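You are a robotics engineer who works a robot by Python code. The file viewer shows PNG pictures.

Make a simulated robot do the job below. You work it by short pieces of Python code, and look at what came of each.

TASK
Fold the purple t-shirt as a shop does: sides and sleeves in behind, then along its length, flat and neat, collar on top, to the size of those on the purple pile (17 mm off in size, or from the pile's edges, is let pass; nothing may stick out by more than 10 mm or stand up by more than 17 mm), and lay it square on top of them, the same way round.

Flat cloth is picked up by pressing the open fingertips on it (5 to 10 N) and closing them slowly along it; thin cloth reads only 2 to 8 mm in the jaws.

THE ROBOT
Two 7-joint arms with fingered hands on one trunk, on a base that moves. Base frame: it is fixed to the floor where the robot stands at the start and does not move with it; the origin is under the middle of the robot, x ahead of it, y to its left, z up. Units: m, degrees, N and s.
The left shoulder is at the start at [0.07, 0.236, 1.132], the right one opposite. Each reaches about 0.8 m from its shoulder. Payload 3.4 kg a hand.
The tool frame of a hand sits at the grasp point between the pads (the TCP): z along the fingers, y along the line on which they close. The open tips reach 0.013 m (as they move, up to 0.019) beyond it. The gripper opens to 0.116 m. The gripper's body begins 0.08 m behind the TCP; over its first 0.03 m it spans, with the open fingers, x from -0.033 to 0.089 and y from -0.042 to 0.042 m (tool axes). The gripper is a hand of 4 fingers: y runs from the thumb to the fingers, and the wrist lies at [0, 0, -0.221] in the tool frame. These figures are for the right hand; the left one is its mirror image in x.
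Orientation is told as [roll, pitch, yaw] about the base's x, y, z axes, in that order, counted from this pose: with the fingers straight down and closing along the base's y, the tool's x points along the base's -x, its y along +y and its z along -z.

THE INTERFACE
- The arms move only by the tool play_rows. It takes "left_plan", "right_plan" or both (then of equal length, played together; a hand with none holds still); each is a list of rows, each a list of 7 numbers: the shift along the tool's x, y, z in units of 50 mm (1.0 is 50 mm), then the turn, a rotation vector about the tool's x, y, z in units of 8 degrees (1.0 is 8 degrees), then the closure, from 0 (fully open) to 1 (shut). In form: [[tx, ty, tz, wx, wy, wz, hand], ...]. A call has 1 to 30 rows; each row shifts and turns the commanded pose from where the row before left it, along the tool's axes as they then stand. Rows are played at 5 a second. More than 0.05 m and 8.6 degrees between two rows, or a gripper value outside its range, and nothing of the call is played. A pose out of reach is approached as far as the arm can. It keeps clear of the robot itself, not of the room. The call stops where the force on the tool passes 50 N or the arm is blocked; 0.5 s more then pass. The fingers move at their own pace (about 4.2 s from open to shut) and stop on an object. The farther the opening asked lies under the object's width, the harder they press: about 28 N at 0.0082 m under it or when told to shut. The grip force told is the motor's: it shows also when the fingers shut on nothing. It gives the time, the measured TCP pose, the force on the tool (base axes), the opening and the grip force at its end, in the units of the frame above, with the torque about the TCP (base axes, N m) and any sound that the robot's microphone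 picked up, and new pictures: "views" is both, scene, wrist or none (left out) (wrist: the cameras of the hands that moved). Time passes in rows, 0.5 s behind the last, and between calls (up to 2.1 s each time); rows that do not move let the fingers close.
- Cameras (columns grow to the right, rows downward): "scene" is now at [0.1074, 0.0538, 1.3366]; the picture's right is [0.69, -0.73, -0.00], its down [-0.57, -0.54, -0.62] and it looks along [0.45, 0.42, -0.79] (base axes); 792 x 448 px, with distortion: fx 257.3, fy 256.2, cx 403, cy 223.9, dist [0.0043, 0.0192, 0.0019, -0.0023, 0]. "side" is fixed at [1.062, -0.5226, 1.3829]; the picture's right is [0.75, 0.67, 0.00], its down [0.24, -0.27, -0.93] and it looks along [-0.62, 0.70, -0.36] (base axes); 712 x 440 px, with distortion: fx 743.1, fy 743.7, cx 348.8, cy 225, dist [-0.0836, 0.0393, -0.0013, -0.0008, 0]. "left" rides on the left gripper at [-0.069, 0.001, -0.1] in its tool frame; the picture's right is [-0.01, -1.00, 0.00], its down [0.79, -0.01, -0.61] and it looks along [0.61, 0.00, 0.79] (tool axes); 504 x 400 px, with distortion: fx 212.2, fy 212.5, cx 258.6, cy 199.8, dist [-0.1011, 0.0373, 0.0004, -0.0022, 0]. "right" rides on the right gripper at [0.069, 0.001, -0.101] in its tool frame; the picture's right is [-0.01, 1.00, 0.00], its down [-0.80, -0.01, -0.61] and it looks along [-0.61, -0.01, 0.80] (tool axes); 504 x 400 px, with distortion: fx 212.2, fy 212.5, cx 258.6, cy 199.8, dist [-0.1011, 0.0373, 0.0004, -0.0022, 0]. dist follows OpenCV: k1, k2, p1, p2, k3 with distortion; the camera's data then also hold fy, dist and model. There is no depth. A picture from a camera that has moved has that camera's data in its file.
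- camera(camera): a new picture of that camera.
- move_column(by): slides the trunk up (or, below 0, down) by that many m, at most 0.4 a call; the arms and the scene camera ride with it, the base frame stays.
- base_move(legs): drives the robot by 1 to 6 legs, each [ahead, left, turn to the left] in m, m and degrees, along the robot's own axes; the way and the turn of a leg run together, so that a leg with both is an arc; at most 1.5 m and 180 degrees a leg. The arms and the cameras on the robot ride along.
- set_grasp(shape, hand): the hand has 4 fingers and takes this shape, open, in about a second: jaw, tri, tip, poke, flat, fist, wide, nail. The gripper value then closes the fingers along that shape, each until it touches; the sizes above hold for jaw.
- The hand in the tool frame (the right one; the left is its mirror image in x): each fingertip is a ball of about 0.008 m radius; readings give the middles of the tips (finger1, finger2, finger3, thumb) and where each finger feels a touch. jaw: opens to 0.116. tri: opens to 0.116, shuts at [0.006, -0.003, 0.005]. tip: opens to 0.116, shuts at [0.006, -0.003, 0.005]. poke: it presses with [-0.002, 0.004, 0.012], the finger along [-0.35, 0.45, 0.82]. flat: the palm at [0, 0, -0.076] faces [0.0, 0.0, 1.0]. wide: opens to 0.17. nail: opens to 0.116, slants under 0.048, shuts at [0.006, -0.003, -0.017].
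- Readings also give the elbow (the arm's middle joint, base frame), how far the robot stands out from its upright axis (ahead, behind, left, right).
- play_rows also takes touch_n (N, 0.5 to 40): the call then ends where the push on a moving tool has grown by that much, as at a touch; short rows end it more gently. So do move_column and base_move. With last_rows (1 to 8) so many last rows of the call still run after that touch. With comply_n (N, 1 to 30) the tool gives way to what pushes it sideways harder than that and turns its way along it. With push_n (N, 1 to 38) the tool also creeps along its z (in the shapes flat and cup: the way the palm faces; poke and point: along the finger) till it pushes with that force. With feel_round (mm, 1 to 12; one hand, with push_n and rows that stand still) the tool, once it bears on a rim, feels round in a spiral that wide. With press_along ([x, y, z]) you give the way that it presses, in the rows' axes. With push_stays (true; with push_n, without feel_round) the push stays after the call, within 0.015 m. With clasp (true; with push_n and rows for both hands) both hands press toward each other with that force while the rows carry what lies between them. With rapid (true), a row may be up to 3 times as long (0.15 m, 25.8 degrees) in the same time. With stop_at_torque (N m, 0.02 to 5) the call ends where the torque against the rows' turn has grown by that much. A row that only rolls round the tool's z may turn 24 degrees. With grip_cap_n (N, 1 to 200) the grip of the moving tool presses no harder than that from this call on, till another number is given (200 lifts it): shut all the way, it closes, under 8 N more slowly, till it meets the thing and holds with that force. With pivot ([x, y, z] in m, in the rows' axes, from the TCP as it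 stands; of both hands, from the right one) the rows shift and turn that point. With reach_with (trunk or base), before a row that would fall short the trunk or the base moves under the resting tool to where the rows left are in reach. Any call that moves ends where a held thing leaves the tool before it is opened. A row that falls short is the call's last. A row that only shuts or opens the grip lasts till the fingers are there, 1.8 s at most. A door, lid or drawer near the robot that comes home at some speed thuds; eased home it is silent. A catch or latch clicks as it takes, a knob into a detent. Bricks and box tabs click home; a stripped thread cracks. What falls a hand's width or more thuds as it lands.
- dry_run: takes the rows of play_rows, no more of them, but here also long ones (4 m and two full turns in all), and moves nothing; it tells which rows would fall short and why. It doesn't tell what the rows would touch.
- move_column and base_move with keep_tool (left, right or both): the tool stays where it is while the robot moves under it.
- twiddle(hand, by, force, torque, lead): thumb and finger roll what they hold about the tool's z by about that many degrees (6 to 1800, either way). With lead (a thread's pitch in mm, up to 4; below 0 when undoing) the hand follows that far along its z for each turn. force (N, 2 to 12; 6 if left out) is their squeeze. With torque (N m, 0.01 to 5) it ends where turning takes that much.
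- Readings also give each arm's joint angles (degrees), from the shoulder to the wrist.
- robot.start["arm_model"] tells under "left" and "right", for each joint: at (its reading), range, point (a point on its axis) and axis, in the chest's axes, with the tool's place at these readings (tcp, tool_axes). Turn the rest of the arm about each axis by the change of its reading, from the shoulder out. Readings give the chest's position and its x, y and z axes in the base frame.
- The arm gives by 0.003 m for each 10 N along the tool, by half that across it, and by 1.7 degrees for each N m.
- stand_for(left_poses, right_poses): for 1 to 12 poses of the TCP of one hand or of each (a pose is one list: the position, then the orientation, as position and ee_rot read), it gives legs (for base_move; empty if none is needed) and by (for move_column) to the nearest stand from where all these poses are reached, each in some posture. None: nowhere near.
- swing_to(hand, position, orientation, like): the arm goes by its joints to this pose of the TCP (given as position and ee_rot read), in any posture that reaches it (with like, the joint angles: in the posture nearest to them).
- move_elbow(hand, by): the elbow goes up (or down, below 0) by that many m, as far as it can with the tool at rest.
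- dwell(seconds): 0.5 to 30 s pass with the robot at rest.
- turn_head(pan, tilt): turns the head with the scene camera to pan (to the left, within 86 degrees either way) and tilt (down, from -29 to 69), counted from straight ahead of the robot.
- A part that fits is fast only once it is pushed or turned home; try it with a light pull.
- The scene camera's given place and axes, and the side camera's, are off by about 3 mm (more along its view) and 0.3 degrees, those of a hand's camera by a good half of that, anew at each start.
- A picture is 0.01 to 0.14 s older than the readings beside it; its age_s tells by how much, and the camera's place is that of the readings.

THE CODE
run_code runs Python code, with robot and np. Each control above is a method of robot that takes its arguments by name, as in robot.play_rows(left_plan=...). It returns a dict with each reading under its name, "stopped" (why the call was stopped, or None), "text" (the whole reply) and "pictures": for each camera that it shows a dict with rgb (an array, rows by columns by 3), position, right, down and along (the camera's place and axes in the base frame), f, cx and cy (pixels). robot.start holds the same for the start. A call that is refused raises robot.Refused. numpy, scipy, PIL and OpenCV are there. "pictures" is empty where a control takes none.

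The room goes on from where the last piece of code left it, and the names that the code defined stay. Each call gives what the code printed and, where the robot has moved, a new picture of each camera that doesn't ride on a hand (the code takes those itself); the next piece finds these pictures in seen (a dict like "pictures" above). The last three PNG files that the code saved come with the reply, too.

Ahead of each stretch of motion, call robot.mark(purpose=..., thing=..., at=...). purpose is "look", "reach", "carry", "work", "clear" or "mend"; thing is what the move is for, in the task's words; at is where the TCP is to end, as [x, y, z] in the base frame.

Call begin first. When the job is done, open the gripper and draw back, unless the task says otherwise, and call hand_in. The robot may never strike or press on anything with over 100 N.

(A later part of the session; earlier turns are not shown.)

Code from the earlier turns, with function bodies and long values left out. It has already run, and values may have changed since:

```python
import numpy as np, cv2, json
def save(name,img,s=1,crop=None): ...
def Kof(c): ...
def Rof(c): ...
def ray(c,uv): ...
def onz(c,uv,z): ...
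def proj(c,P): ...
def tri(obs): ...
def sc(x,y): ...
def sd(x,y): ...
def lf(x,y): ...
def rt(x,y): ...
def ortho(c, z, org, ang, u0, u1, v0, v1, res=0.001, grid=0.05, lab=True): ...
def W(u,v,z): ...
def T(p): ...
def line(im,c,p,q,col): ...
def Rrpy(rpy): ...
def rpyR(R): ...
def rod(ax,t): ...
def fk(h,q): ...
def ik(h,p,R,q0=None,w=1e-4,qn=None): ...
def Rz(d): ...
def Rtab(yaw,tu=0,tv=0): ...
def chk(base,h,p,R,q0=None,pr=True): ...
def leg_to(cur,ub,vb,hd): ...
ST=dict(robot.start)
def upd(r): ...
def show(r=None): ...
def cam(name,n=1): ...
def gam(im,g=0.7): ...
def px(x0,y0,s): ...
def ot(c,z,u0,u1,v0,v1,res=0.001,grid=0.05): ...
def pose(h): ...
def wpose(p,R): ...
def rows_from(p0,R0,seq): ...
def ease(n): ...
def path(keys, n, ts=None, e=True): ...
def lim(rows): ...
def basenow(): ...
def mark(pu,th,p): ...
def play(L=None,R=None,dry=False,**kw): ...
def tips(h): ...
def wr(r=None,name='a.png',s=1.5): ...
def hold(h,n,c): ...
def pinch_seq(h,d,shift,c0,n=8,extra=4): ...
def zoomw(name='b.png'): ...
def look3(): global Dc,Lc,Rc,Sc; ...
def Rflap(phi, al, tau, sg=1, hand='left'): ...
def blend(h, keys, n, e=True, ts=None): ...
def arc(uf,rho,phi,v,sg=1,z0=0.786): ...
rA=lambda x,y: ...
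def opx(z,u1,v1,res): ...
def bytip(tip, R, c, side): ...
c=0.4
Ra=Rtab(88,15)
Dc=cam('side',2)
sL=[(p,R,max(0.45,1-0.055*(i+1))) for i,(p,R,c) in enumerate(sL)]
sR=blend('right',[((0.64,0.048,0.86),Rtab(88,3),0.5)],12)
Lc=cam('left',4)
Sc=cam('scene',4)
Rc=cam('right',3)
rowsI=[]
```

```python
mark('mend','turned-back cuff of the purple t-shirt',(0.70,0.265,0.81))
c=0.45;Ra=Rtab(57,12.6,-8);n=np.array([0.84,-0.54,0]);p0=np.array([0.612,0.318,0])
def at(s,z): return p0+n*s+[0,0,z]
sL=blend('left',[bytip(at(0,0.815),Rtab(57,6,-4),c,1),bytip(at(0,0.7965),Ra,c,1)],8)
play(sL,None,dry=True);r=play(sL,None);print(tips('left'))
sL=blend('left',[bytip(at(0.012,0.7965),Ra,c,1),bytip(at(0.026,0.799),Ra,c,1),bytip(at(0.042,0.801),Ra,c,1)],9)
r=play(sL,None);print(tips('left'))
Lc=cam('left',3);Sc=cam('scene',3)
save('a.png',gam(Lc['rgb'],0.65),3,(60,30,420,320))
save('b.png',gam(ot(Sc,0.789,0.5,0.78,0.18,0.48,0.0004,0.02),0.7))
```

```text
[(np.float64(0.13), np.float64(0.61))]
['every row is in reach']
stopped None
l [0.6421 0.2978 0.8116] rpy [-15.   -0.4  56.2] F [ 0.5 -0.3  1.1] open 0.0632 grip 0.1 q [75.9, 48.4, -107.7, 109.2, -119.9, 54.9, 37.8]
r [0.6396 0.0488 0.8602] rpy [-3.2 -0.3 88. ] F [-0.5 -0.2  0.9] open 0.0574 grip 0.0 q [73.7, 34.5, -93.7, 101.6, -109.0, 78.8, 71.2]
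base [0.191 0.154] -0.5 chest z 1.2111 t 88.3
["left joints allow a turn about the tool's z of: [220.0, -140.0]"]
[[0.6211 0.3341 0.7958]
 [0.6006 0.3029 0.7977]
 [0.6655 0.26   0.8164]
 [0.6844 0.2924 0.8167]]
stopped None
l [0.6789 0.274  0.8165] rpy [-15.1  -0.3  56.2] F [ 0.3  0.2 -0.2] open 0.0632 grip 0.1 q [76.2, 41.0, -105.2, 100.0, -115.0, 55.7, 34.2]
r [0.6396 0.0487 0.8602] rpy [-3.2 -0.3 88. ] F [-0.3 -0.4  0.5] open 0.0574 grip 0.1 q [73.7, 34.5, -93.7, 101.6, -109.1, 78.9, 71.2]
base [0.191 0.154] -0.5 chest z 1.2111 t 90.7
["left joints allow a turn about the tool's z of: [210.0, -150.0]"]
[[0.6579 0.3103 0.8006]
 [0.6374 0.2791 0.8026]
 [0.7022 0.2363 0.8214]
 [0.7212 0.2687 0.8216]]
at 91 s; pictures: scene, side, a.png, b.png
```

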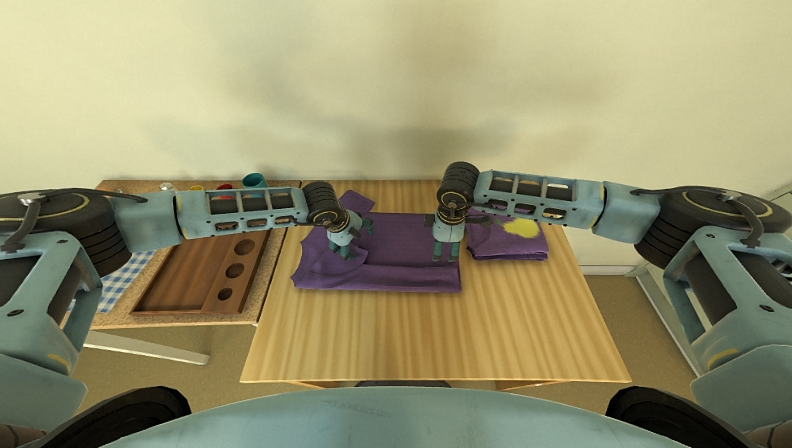

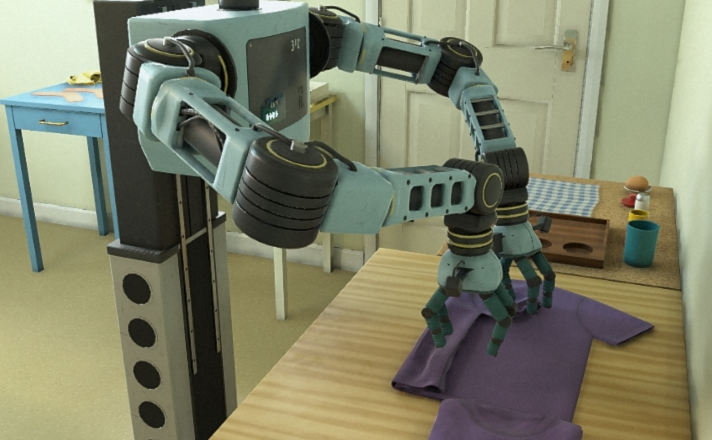

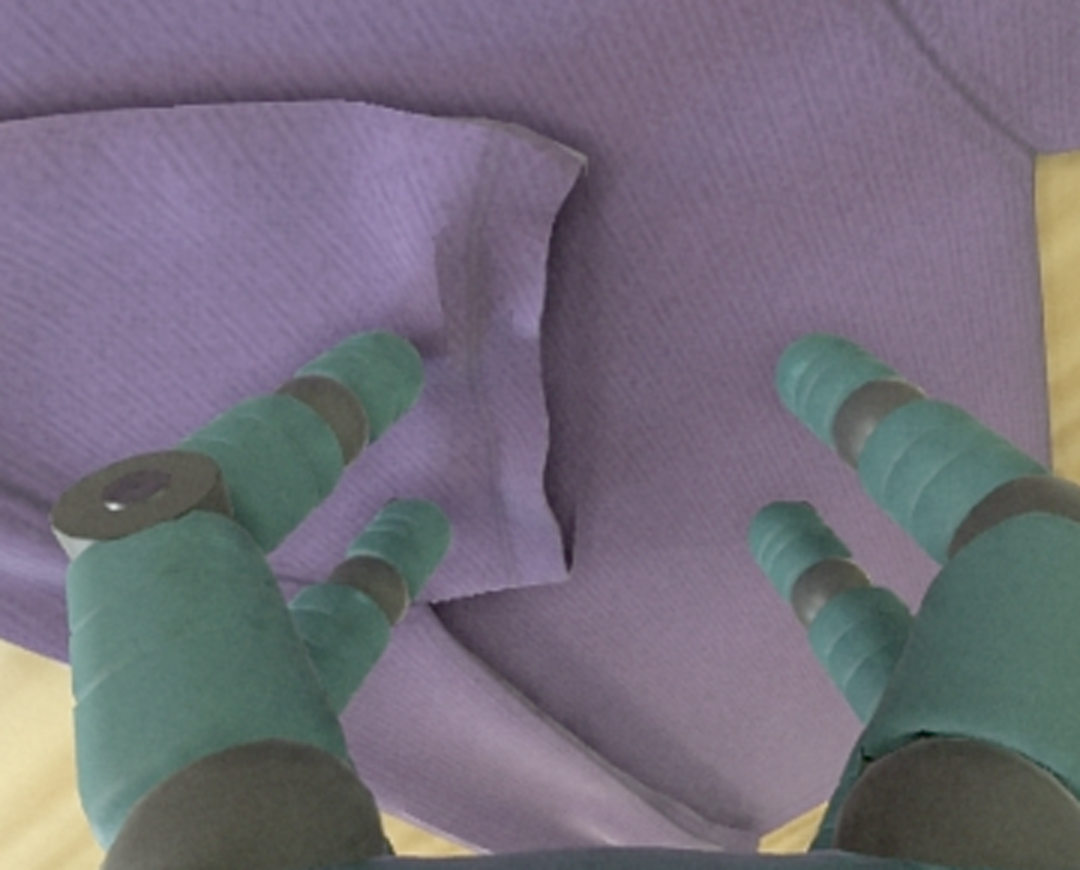

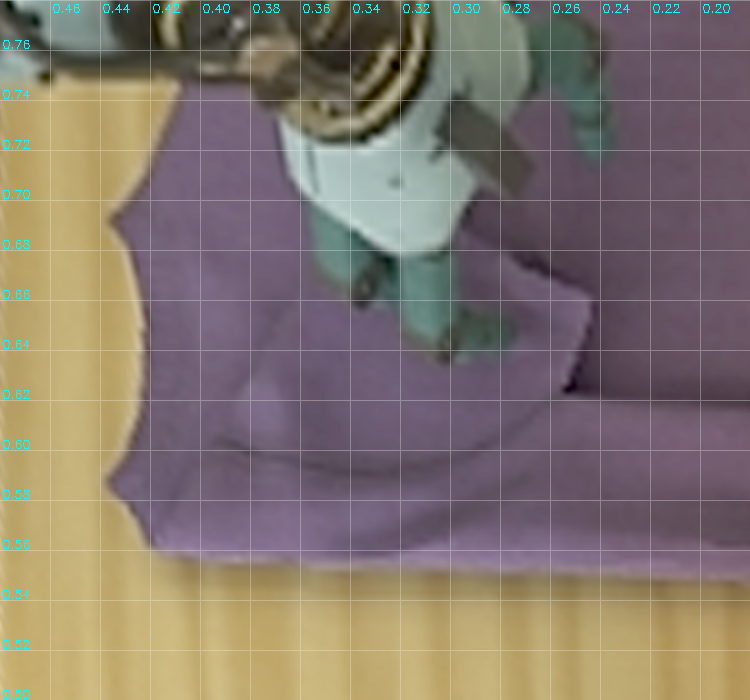

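```python
mark('reach','far sleeve of the purple t-shirt',(0.845,0.288,0.795))
sL=blend('left',[((0.70,0.28,0.845),Rtab(57,8,-4),0.55),((0.745,0.288,0.865),Rtab(56),0.69)],8)
sR=blend('right',[((0.70,0.07,0.87),Rtab(88),0.5)],8)
play(sL,sR,dry=True);r=play(sL,sR)
b=ST['robot x, y, heading']
r=robot.base_move(legs=[[0.082,0.0,0.0]]);show(r)
look3()
save('b.png',np.hstack([gam(ot(Lc,0.786,0.70,0.94,0.2,0.44,0.0004,0.02),0.75),gam(ot(Rc,0.784,0.70,0.94,-0.04,0.26,0.0004,0.02),0.75)]))
save('c.png',gam(ot(Sc,0.787,0.50,0.92,-0.06,0.48,0.0004,0.02),0.75))
```

```text
[(np.float64(0.28), np.float64(0.35)), (np.float64(0.2), np.float64(0.06))]
['every row is in reach', 'right fingertips at the last pose, as now bent (base frame): [[0.602, 0.282, 0.866], [0.59, 0.318, 0.865], [0.66, 0.341, 0.864], [0.672, 0.306, 0.866]]']
stopped None
l [0.745  0.288  0.8645] rpy [ 0.2 -0.1 56. ] F [-0.6  0.   0.4] open 0.0351 grip 0.2 q [81.5, 25.7, -99.6, 70.2, -93.1, 75.0, 11.9]
r [0.7006 0.0697 0.8697] rpy [ 0.3  0.  87.9] F [-0.4 -0.5  0.6] open 0.0574 grip 0.0 q [75.3, 22.8, -90.6, 79.6, -102.2, 81.4, 59.6]
base [0.191 0.154] -0.5 chest z 1.2111 t 93.0
["left joints allow a turn about the tool's z of: [180.0, -160.0]", "right joints allow a turn about the tool's z of: [110.0, -230.0]"]
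stopped None
l [0.8279 0.2865 0.8631] rpy [ 0.3 -0.1 56. ] F [-0.3  0.3 -0.3] open 0.0357 grip 0.0 q [81.4, 25.6, -99.6, 70.1, -93.2, 75.0, 11.9]
r [0.7831 0.0682 0.8687] rpy [ 0.4  0.  87.8] F [-0.9 -1.   1.1] open 0.0574 grip 0.0 q [75.3, 22.8, -90.6, 79.5, -102.2, 81.4, 59.5]
base [0.271 0.151] -0.5 chest z 1.2112 t 94.6
at 95 s; pictures: scene, side, a.png, b.png, c.png
```

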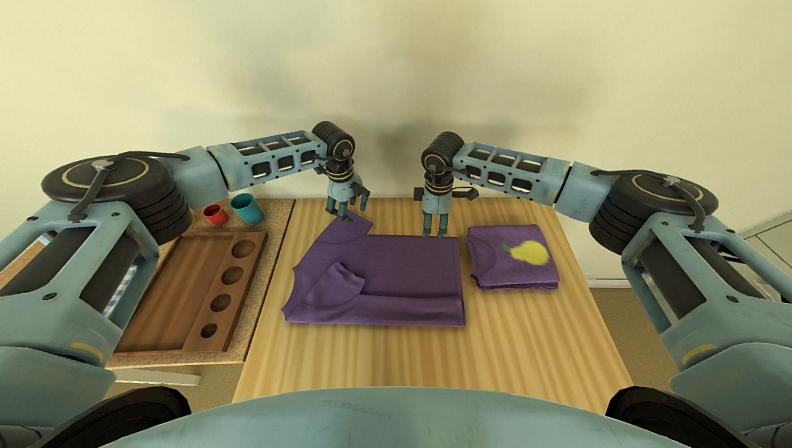

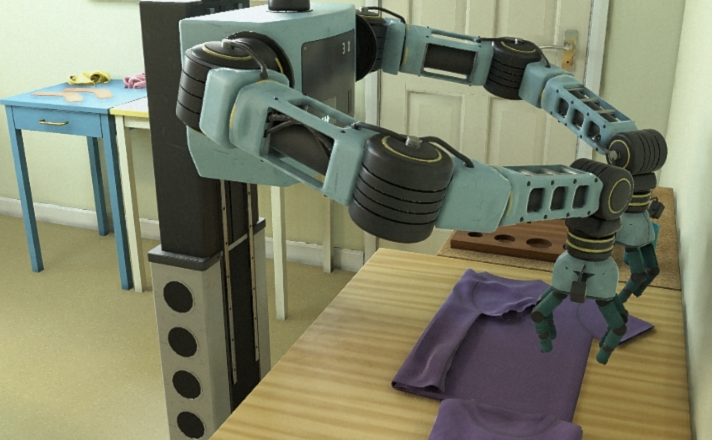

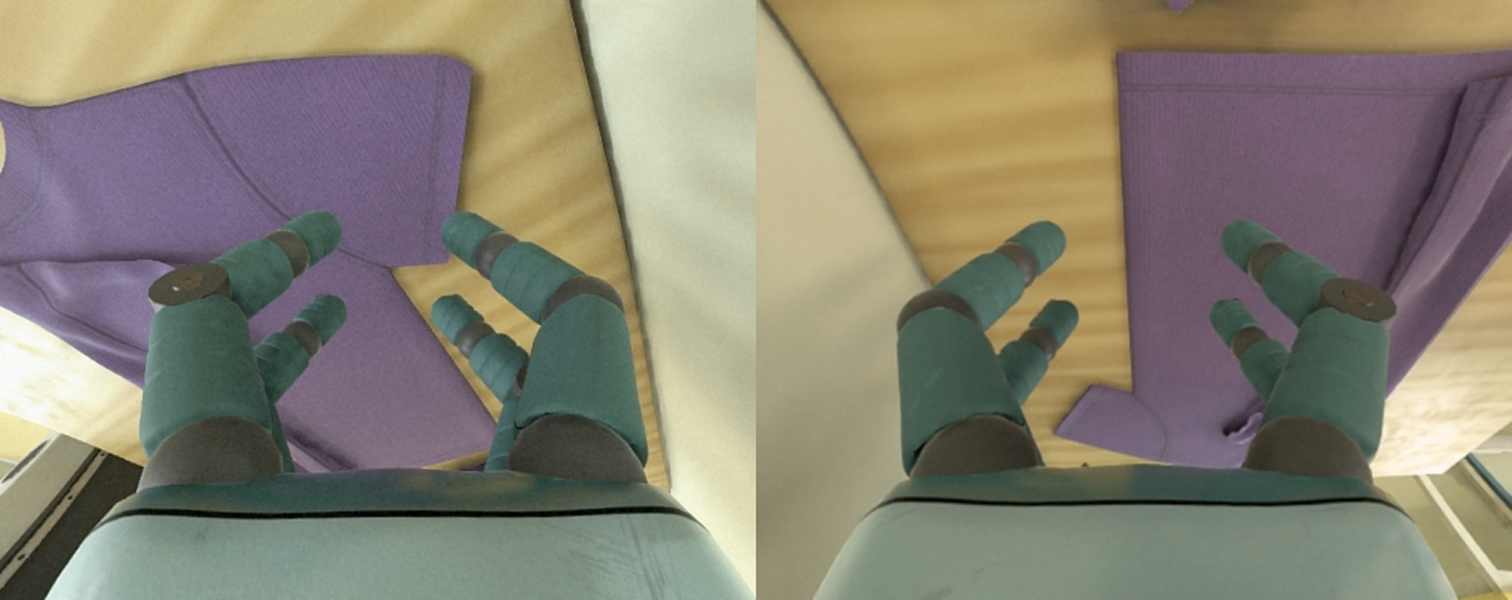

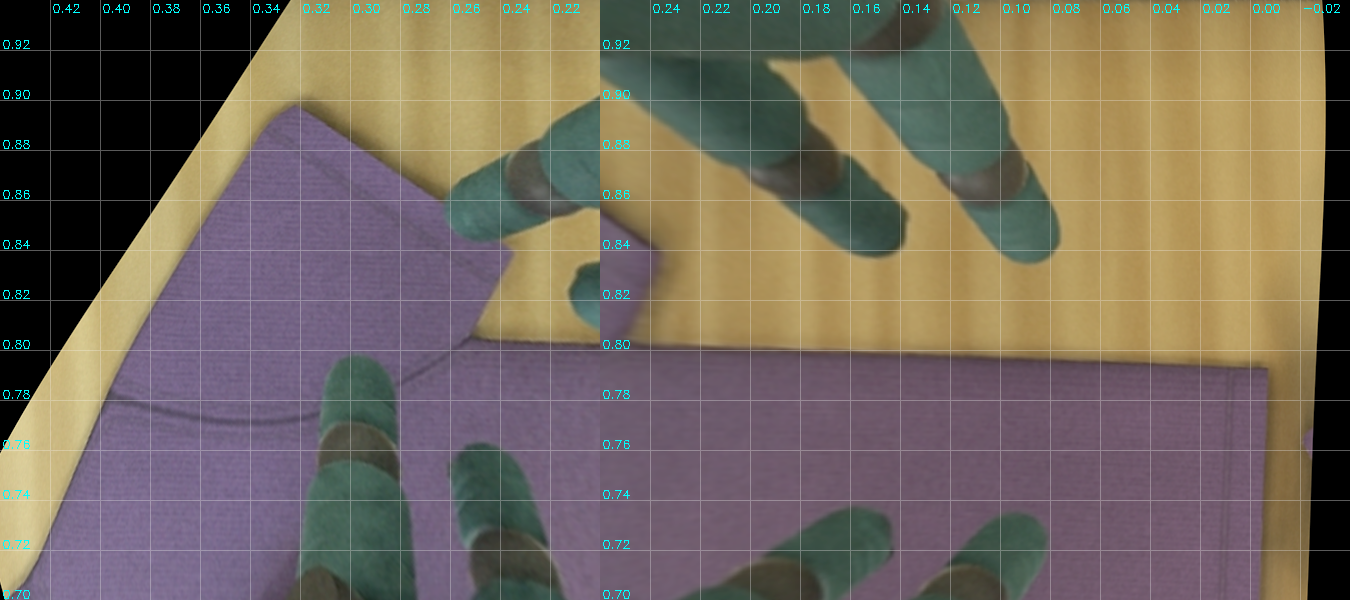

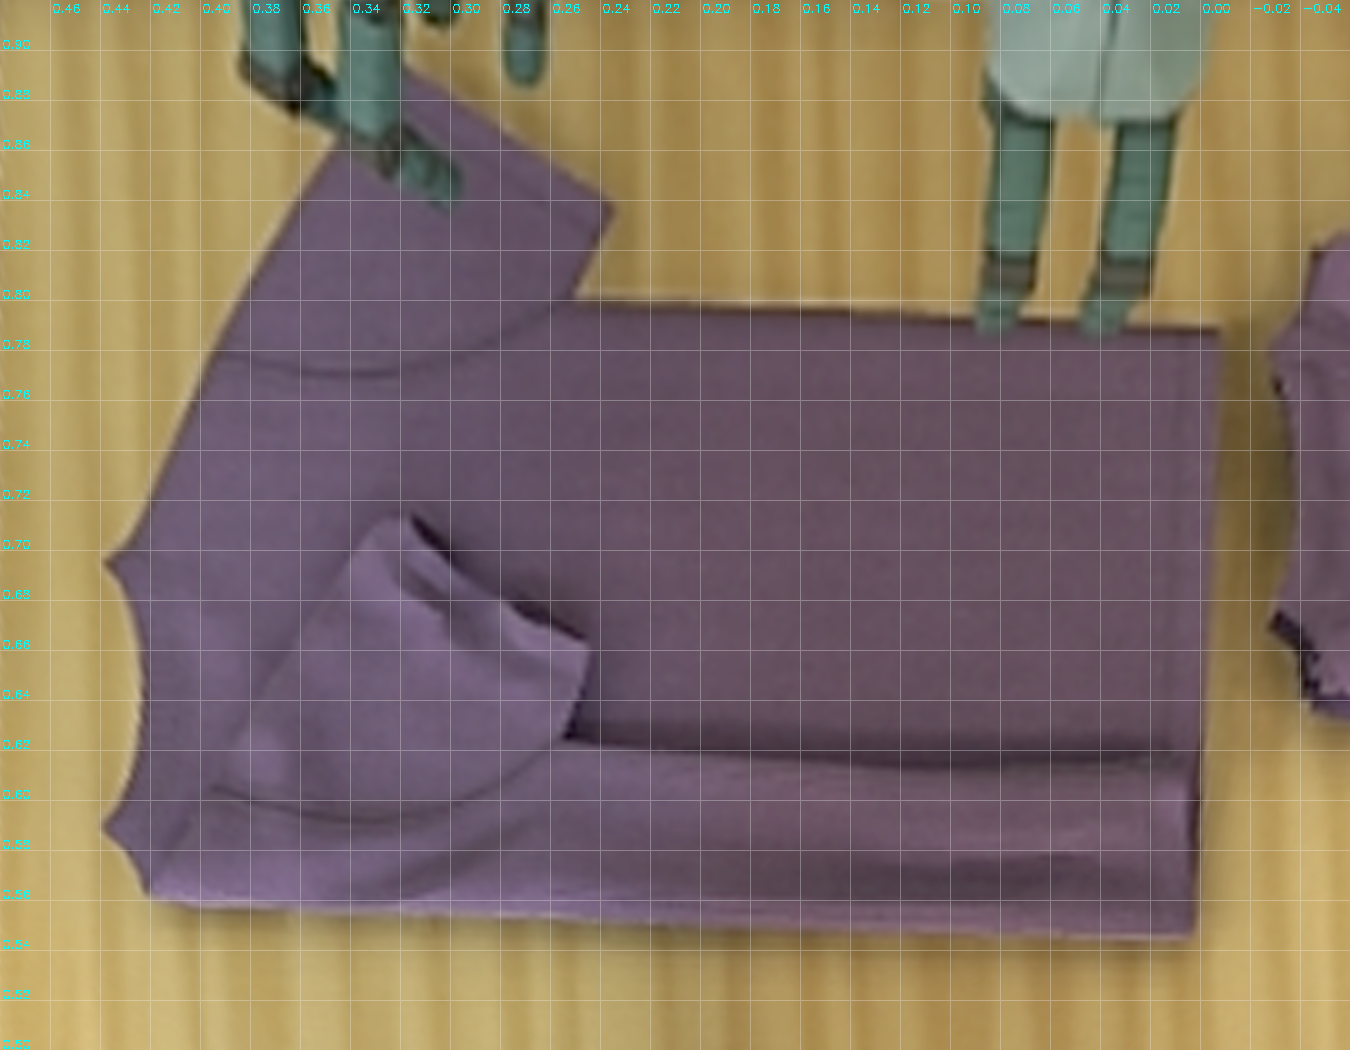

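```python
Ra=Rtab(55.9,-1.2,0.8);g=np.array([0.852,0.2897])
sL=blend('left',[((0.846,0.289,0.83),Rtab(55.9,-0.8,0.5),0.69),((*g,0.803),Ra,0.69)],8)
play(sL,None,dry=True);r=play(sL,None)
r=play([(np.array([*g,z]),Ra,0.69) for z in (0.799,0.797,0.7965,0.7965,0.7965,0.7965)],None,push_n=7.5,views='wrist');print(tips('left'))
A=r['pictures']['left']['rgb']
mark('work','far sleeve of the purple t-shirt',(0.84,0.298,0.795))
r=play(pinch_seq('left',(-0.828,0.561),0.015,0.69),None,push_n=7.5);print(tips('left'))
Lc=cam('left',3);Sc=cam('scene',3)
save('a.png',gam(np.hstack([A[50:270,160:360],Lc['rgb'][50:270,160:360]]),0.7),3.6)
save('c.png',gam(ot(Sc,0.787,0.50,0.92,-0.06,0.48,0.0004,0.02),0.75))
```

```text
[(np.float64(0.21), np.float64(0.03))]
['every row is in reach']
stopped None
l [0.8516 0.2896 0.8036] rpy [ 1.4 -0.1 55.9] F [-0.7  0.2  0.9] open 0.0357 grip 0.0 q [74.4, 15.0, -99.8, 48.1, -92.5, 71.0, 1.2]
r [0.7818 0.068  0.8697] rpy [ 0.2  0.  87.8] F [-1.  -0.5  1.1] open 0.0574 grip 0.1 q [75.3, 22.9, -90.7, 79.7, -102.2, 81.4, 59.6]
base [0.271 0.151] -0.5 chest z 1.2112 t 96.8
["left joints allow a turn about the tool's z of: [170.0, -170.0]"]
stopped None
l [0.8513 0.2895 0.7945] rpy [ 1.4  0.  55.9] F [-0.8  1.   9.2] open 0.036 grip 0.1 q [73.2, 13.6, -99.8, 45.2, -92.4, 70.1, -0.3]
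r [0.7813 0.0678 0.8699] rpy [ 0.2  0.  87.8] F [-1.4  0.2  1.7] open 0.0574 grip 0.1 q [75.3, 22.8, -90.7, 79.5, -102.2, 81.4, 59.5]
base [0.271 0.151] -0.5 chest z 1.2113 t 98.9
["left joints allow a turn about the tool's z of: [170.0, -170.0]"]
[[0.8409 0.3197 0.7899]
 [0.819  0.2888 0.7905]
 [0.8622 0.2599 0.7892]
 [0.8838 0.2901 0.7896]]
stopped None
l [0.8399 0.2977 0.7916] rpy [ 1.3 -0.1 56. ] F [ 2.2 -2.2  7.3] open 0.0165 grip 27.6 q [73.4, 18.1, -100.5, 52.7, -93.6, 69.2, 3.0]
r [0.7815 0.0678 0.8698] rpy [ 0.2  0.  87.8] F [-1.2 -0.6  1.1] open 0.0574 grip 0.0 q [75.3, 22.9, -90.7, 79.6, -102.2, 81.4, 59.5]
base [0.271 0.151] -0.5 chest z 1.2113 t 101.4
["left joints allow a turn about the tool's z of: [170.0, -170.0]"]
[[0.8465 0.3159 0.792 ]
 [0.8224 0.2862 0.7904]
 [0.836  0.2773 0.7908]
 [0.8595 0.3073 0.789 ]]
at 102 s; pictures: scene, side, a.png, c.png
```

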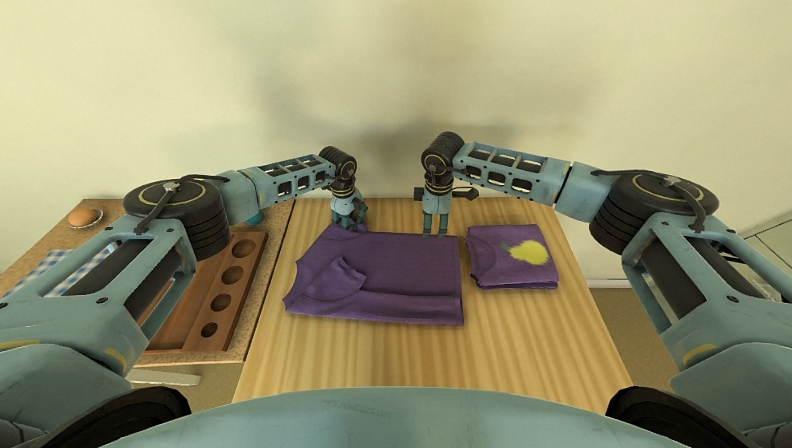

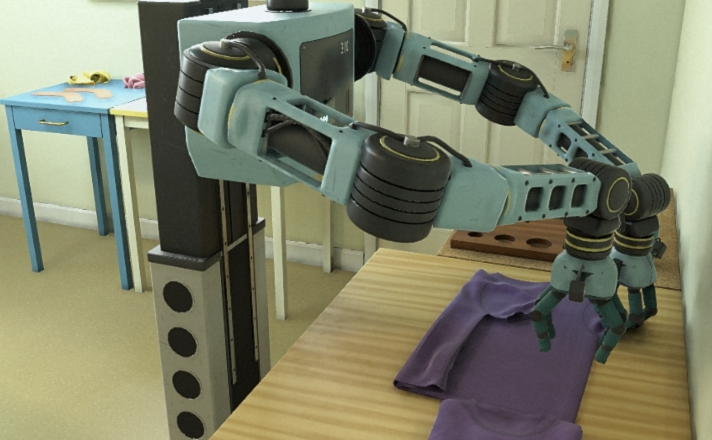

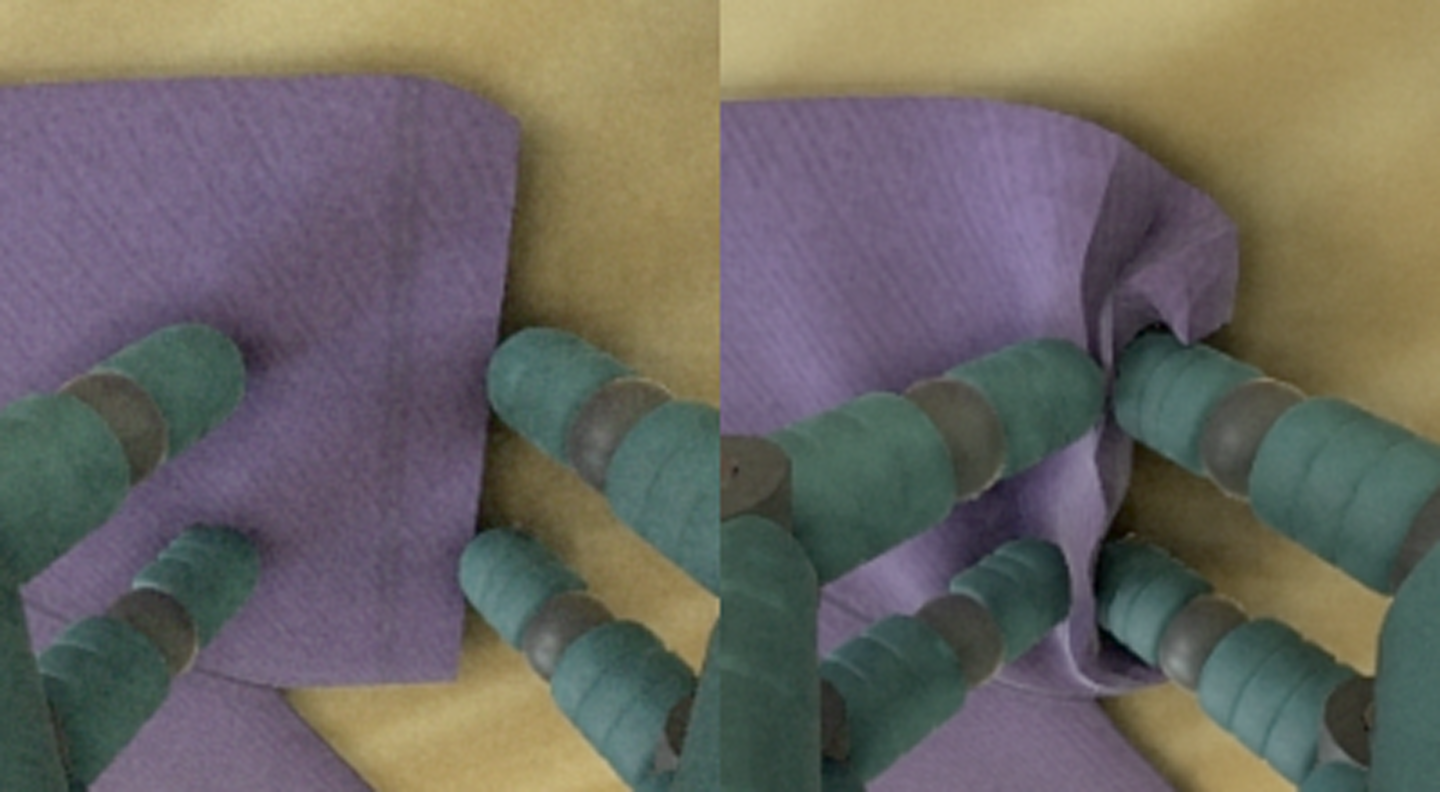

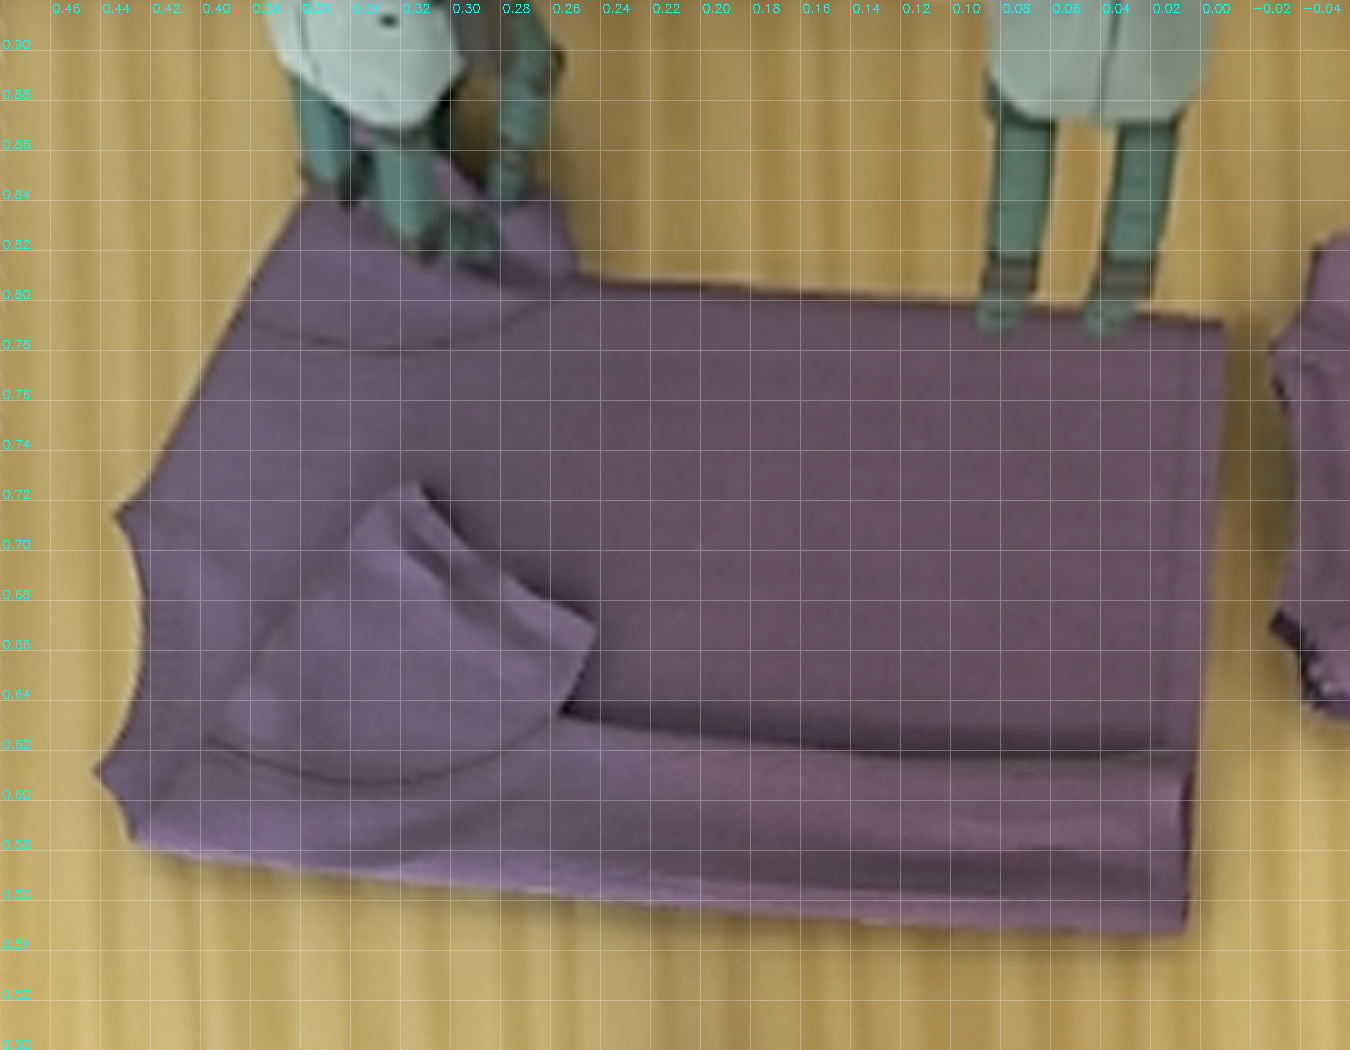

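```python
def Rf(phi,al,tau,rot=-4.5): return Rz(rot)@Rflap(phi,al,tau,-1)
mark('work','far sleeve of the purple t-shirt',(0.659,0.313,0.812))
sL=blend('left',[((0.832,0.298,0.822),Rf(165,29,0),1),((0.805,0.301,0.853),Rf(135,27,2),1),((0.770,0.305,0.876),Rf(108,25,5),1)],13)
sR=blend('right',[((0.79,0.085,0.85),Rtab(86),0.55)],13)
play(sL,sR,dry=True);r=play(sL,sR)
look3()
save('b.png',gam(Dc['rgb'],0.7),6,(470,240,700,440))
save('c.png',gam(ot(Sc,0.787,0.50,0.92,-0.06,0.48,0.0004,0.02),0.75))
```

```text
[(np.float64(0.25), np.float64(0.51)), (np.float64(0.05), np.float64(0.02))]
['every row is in reach', 'right fingertips at the last pose, as now bent (base frame): [[0.679, 0.329, 0.846], [0.668, 0.366, 0.845], [0.739, 0.387, 0.845], [0.75, 0.351, 0.846]]']
stopped None
l [0.7689 0.3065 0.873 ] rpy [ -5.2 -23.6  76.8] F [ 0.4 -0.4 -0.4] open 0.0165 grip 27.6 q [86.2, 26.4, -109.0, 94.0, -112.6, 86.9, 58.9]
r [0.7902 0.0854 0.8493] rpy [ 0.1  0.1 86.4] F [-0.8 -0.4  1. ] open 0.0513 grip 0.0 q [73.6, 17.8, -91.4, 72.7, -103.3, 79.4, 59.7]
base [0.271 0.151] -0.5 chest z 1.2111 t 104.6
["left joints allow a turn about the tool's z of: [230.0, -120.0]", "right joints allow a turn about the tool's z of: [110.0, -230.0]"]
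at 105 s; pictures: scene, side, a.png, b.png, c.png
```

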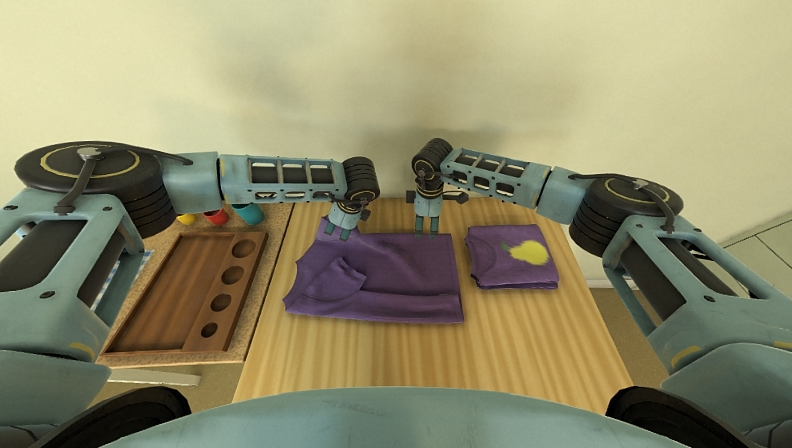

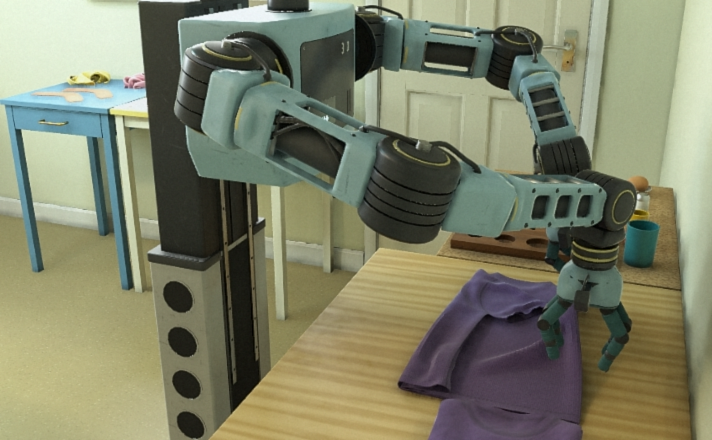

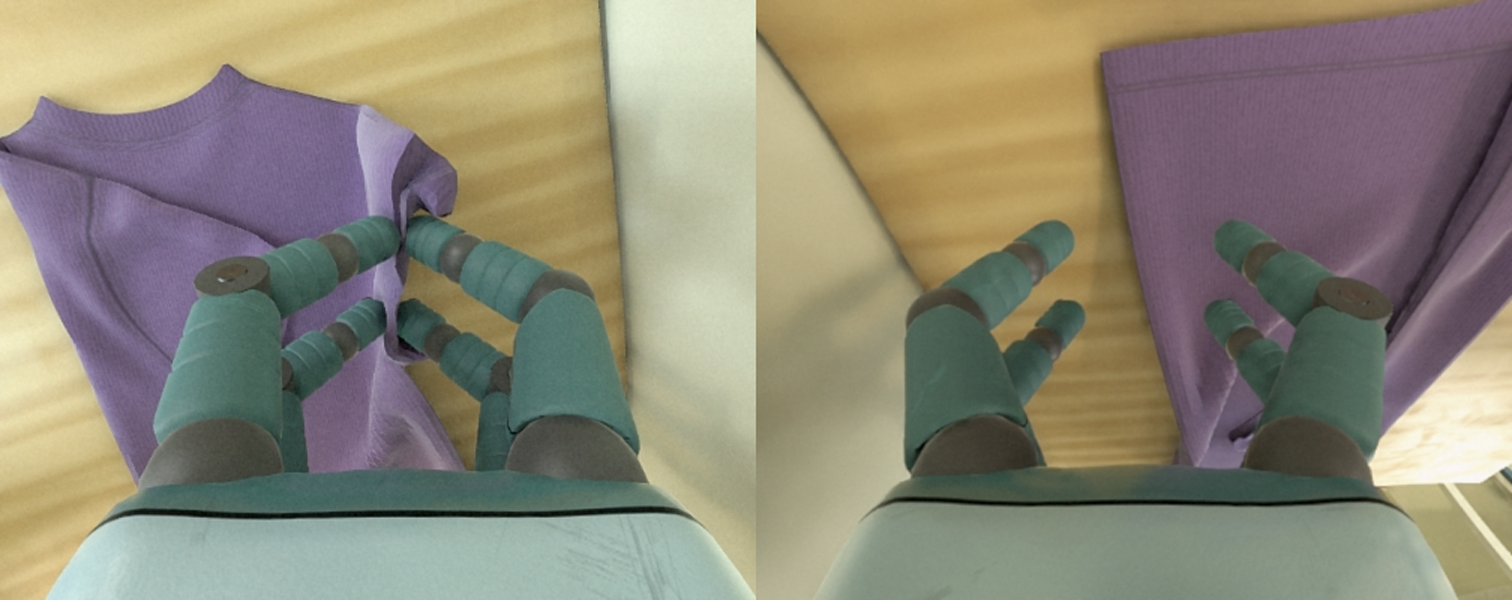

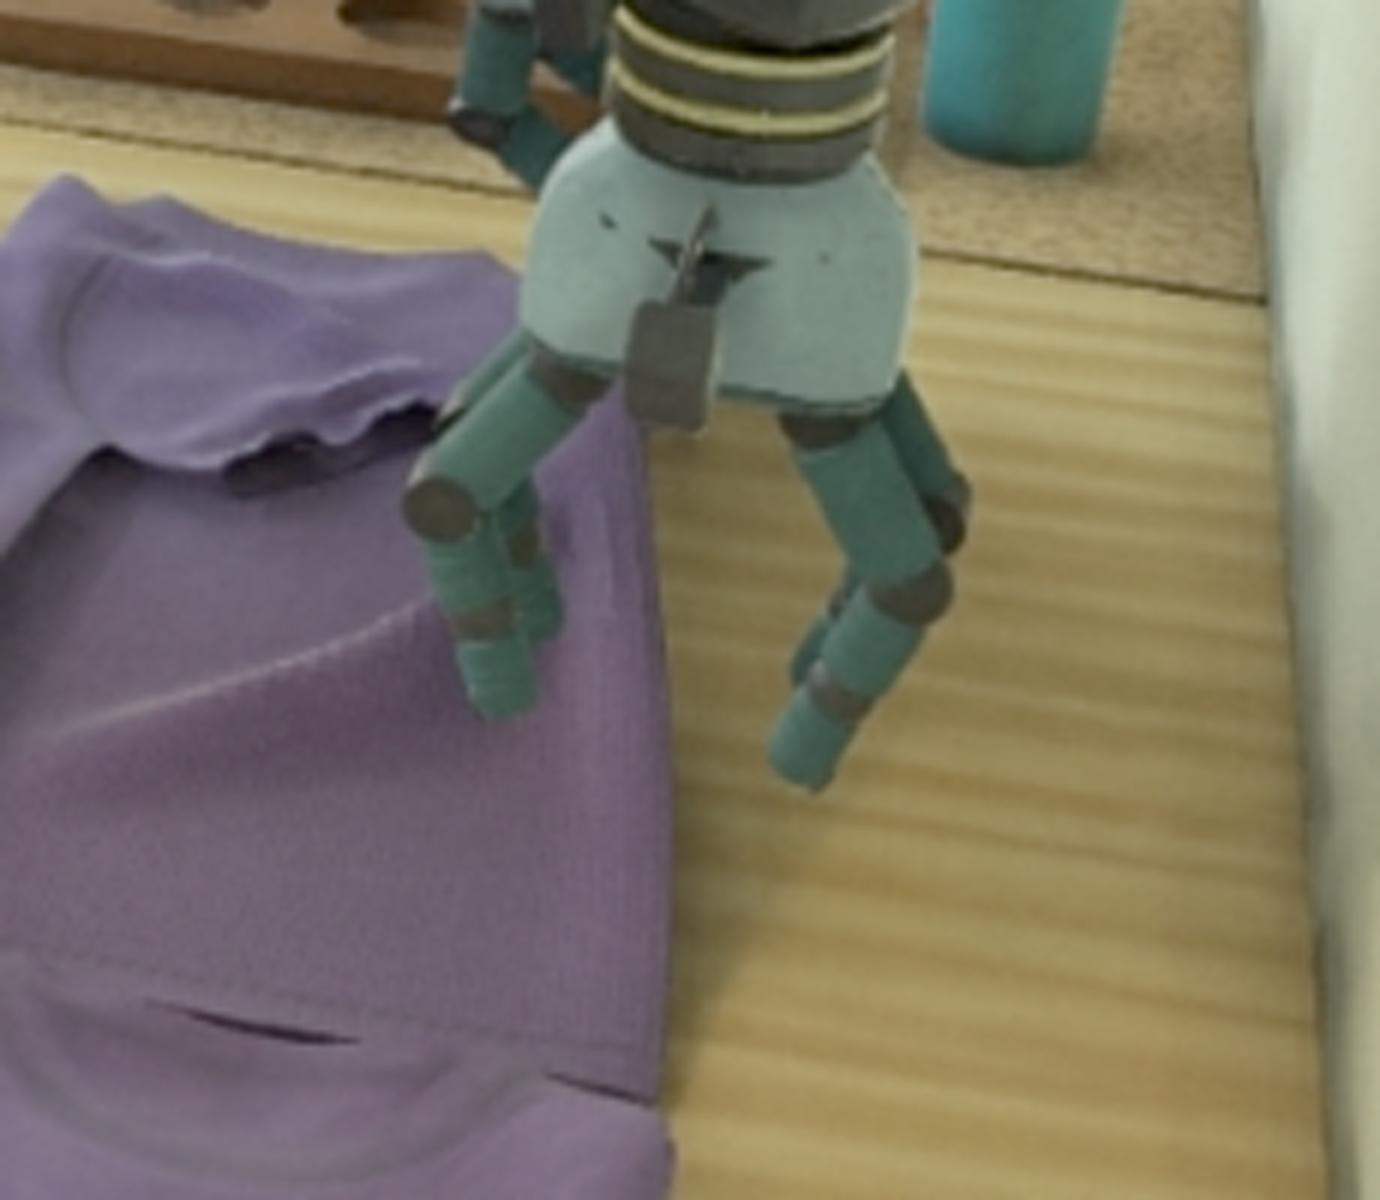

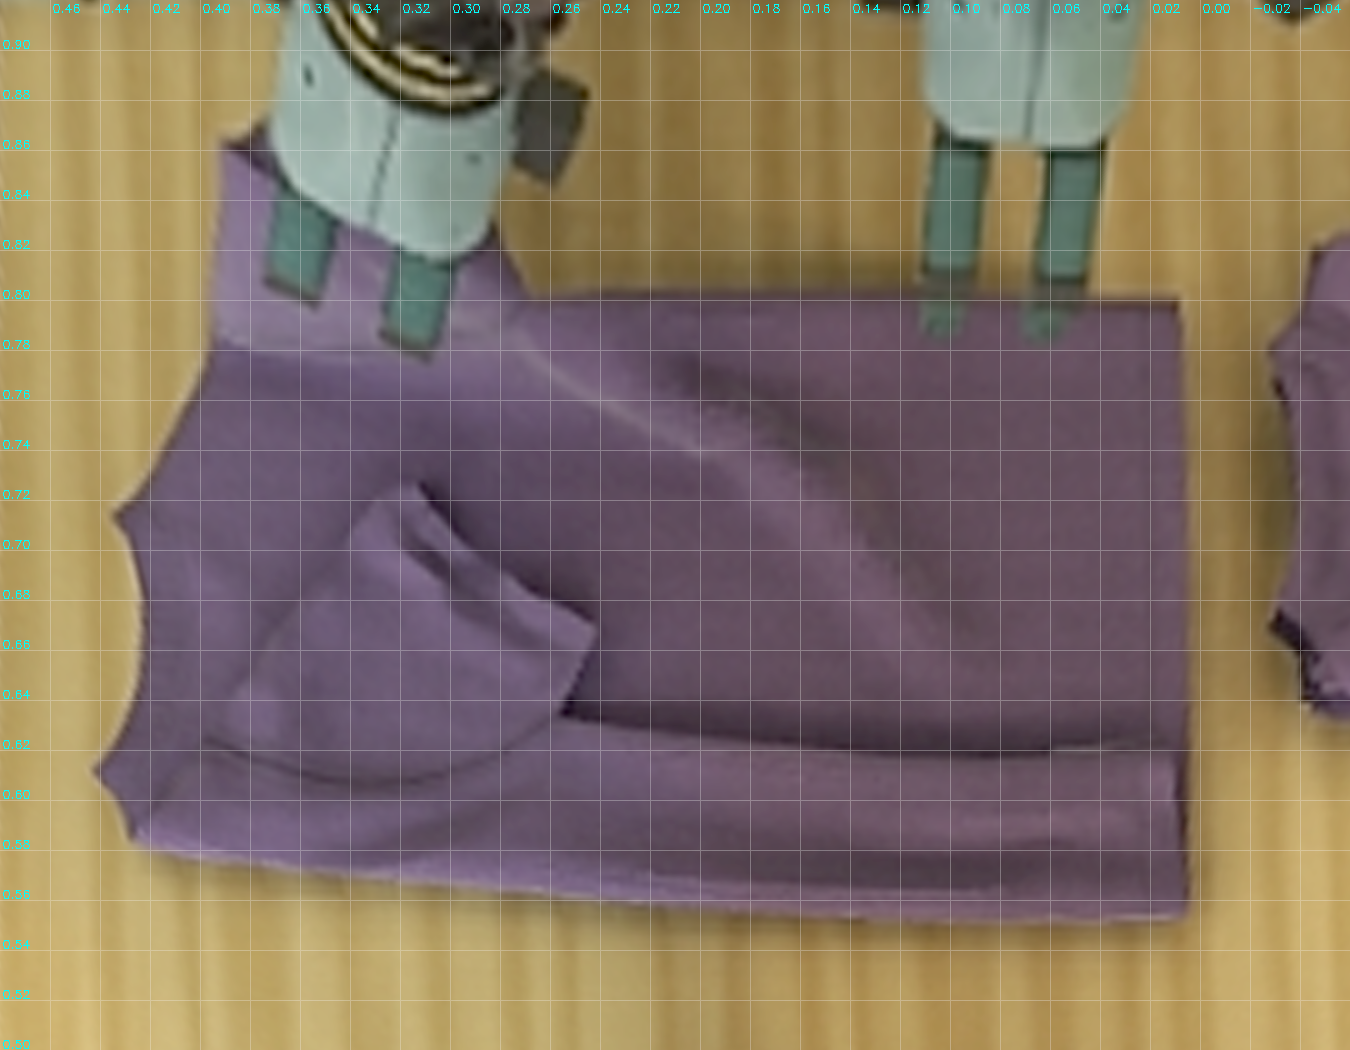

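```python
def purple(im):
    f=im.astype(float);return (f[...,2]-f[...,1])/(f.sum(-1)+30)*100   # >0 on purple
def edge_u(c,z,v,u0,u1,far=True):
    us=np.arange(u0,u1,0.0005);P=np.array([W(u,v,z) for u in us]);uv=proj(c,P).astype(np.float32)
    m=cv2.remap(purple(c['rgb']).astype(np.float32),uv[None,:,0],uv[None,:,1],cv2.INTER_LINEAR)[0]
    hi=np.percentile(m,90);lo=np.percentile(m,10);i=np.where(m>(hi+lo)/2)[0]
    return us[i.max() if far else i.min()]
for v in (0.02,0.05,0.08,0.11,0.14,0.17,0.2,0.23):
    zs=np.arange(0.782,0.84,0.002)
    a=np.array([edge_u(Dc,z,v,0.765,0.82) for z in zs]);b=np.array([edge_u(Sc,z,v,0.755,0.83) for z in zs]);c_=np.array([edge_u(Rc,z,v,0.77,0.812) for z in zs])
    i=np.argmin(abs(a-b));j=np.argmin(abs(c_-b));print(v,'side/scene',zs[i].round(3),a[i].round(4),'right/scene',zs[j].round(3),c_[j].round(4))
```

```text
0.02 side/scene 0.782 0.802 right/scene 0.782 0.804
0.05 side/scene 0.782 0.8005 right/scene 0.782 0.8025
0.08 side/scene 0.792 0.798 right/scene 0.79 0.8
0.11 side/scene 0.786 0.7965 right/scene 0.784 0.798
0.14 side/scene 0.81 0.7895 right/scene 0.804 0.7925
0.17 side/scene 0.818 0.784 right/scene 0.814 0.7865
0.2 side/scene 0.826 0.778 right/scene 0.822 0.781
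0.23 side/scene 0.832 0.7735 right/scene 0.83 0.7755
at 105 s; pictures: none, as the robot has not moved
```

```python
mark('reach','far side of the purple t-shirt',(0.76,0.05,0.805))
c=0.6;Ra=Rtab(92,-10,12)
sR=blend('right',[bytip((0.820,0.112,0.815),Rtab(90,-7,9),c,-1),bytip((0.813,0.124,0.7965),Ra,c,-1),bytip((0.797,0.125,0.795),Ra,c,-1),bytip((0.780,0.123,0.7955),Ra,c,-1)],15)
play(None,sR,dry=True);r=play(None,sR);print(tips('right'))
look3()
save('b.png',gam(Dc['rgb'],0.7),6,(470,240,700,440))
```

```text
[(np.float64(0.18), np.float64(0.41))]
['every row is in reach']
stopped None
l [0.7688 0.3062 0.8731] rpy [ -5.1 -23.6  76.8] F [ 0.4 -0.3 -0.4] open 0.0165 grip 27.7 q [86.1, 26.3, -109.0, 93.9, -112.5, 86.9, 58.8]
r [0.7507 0.1217 0.806 ] rpy [  9.8 -12.1  89.5] F [ 0.7 -0.4  1.3] open 0.0444 grip 0.1 q [65.1, 17.0, -87.4, 68.2, -95.0, 73.7, 48.1]
base [0.271 0.151] -0.5 chest z 1.2111 t 108.1
["right joints allow a turn about the tool's z of: [120.0, -220.0]"]
[[0.7187 0.1032 0.8028]
 [0.7195 0.141  0.8101]
 [0.7801 0.1425 0.8008]
 [0.7801 0.1053 0.7922]]
at 108 s; pictures: scene, side, a.png, b.png
```

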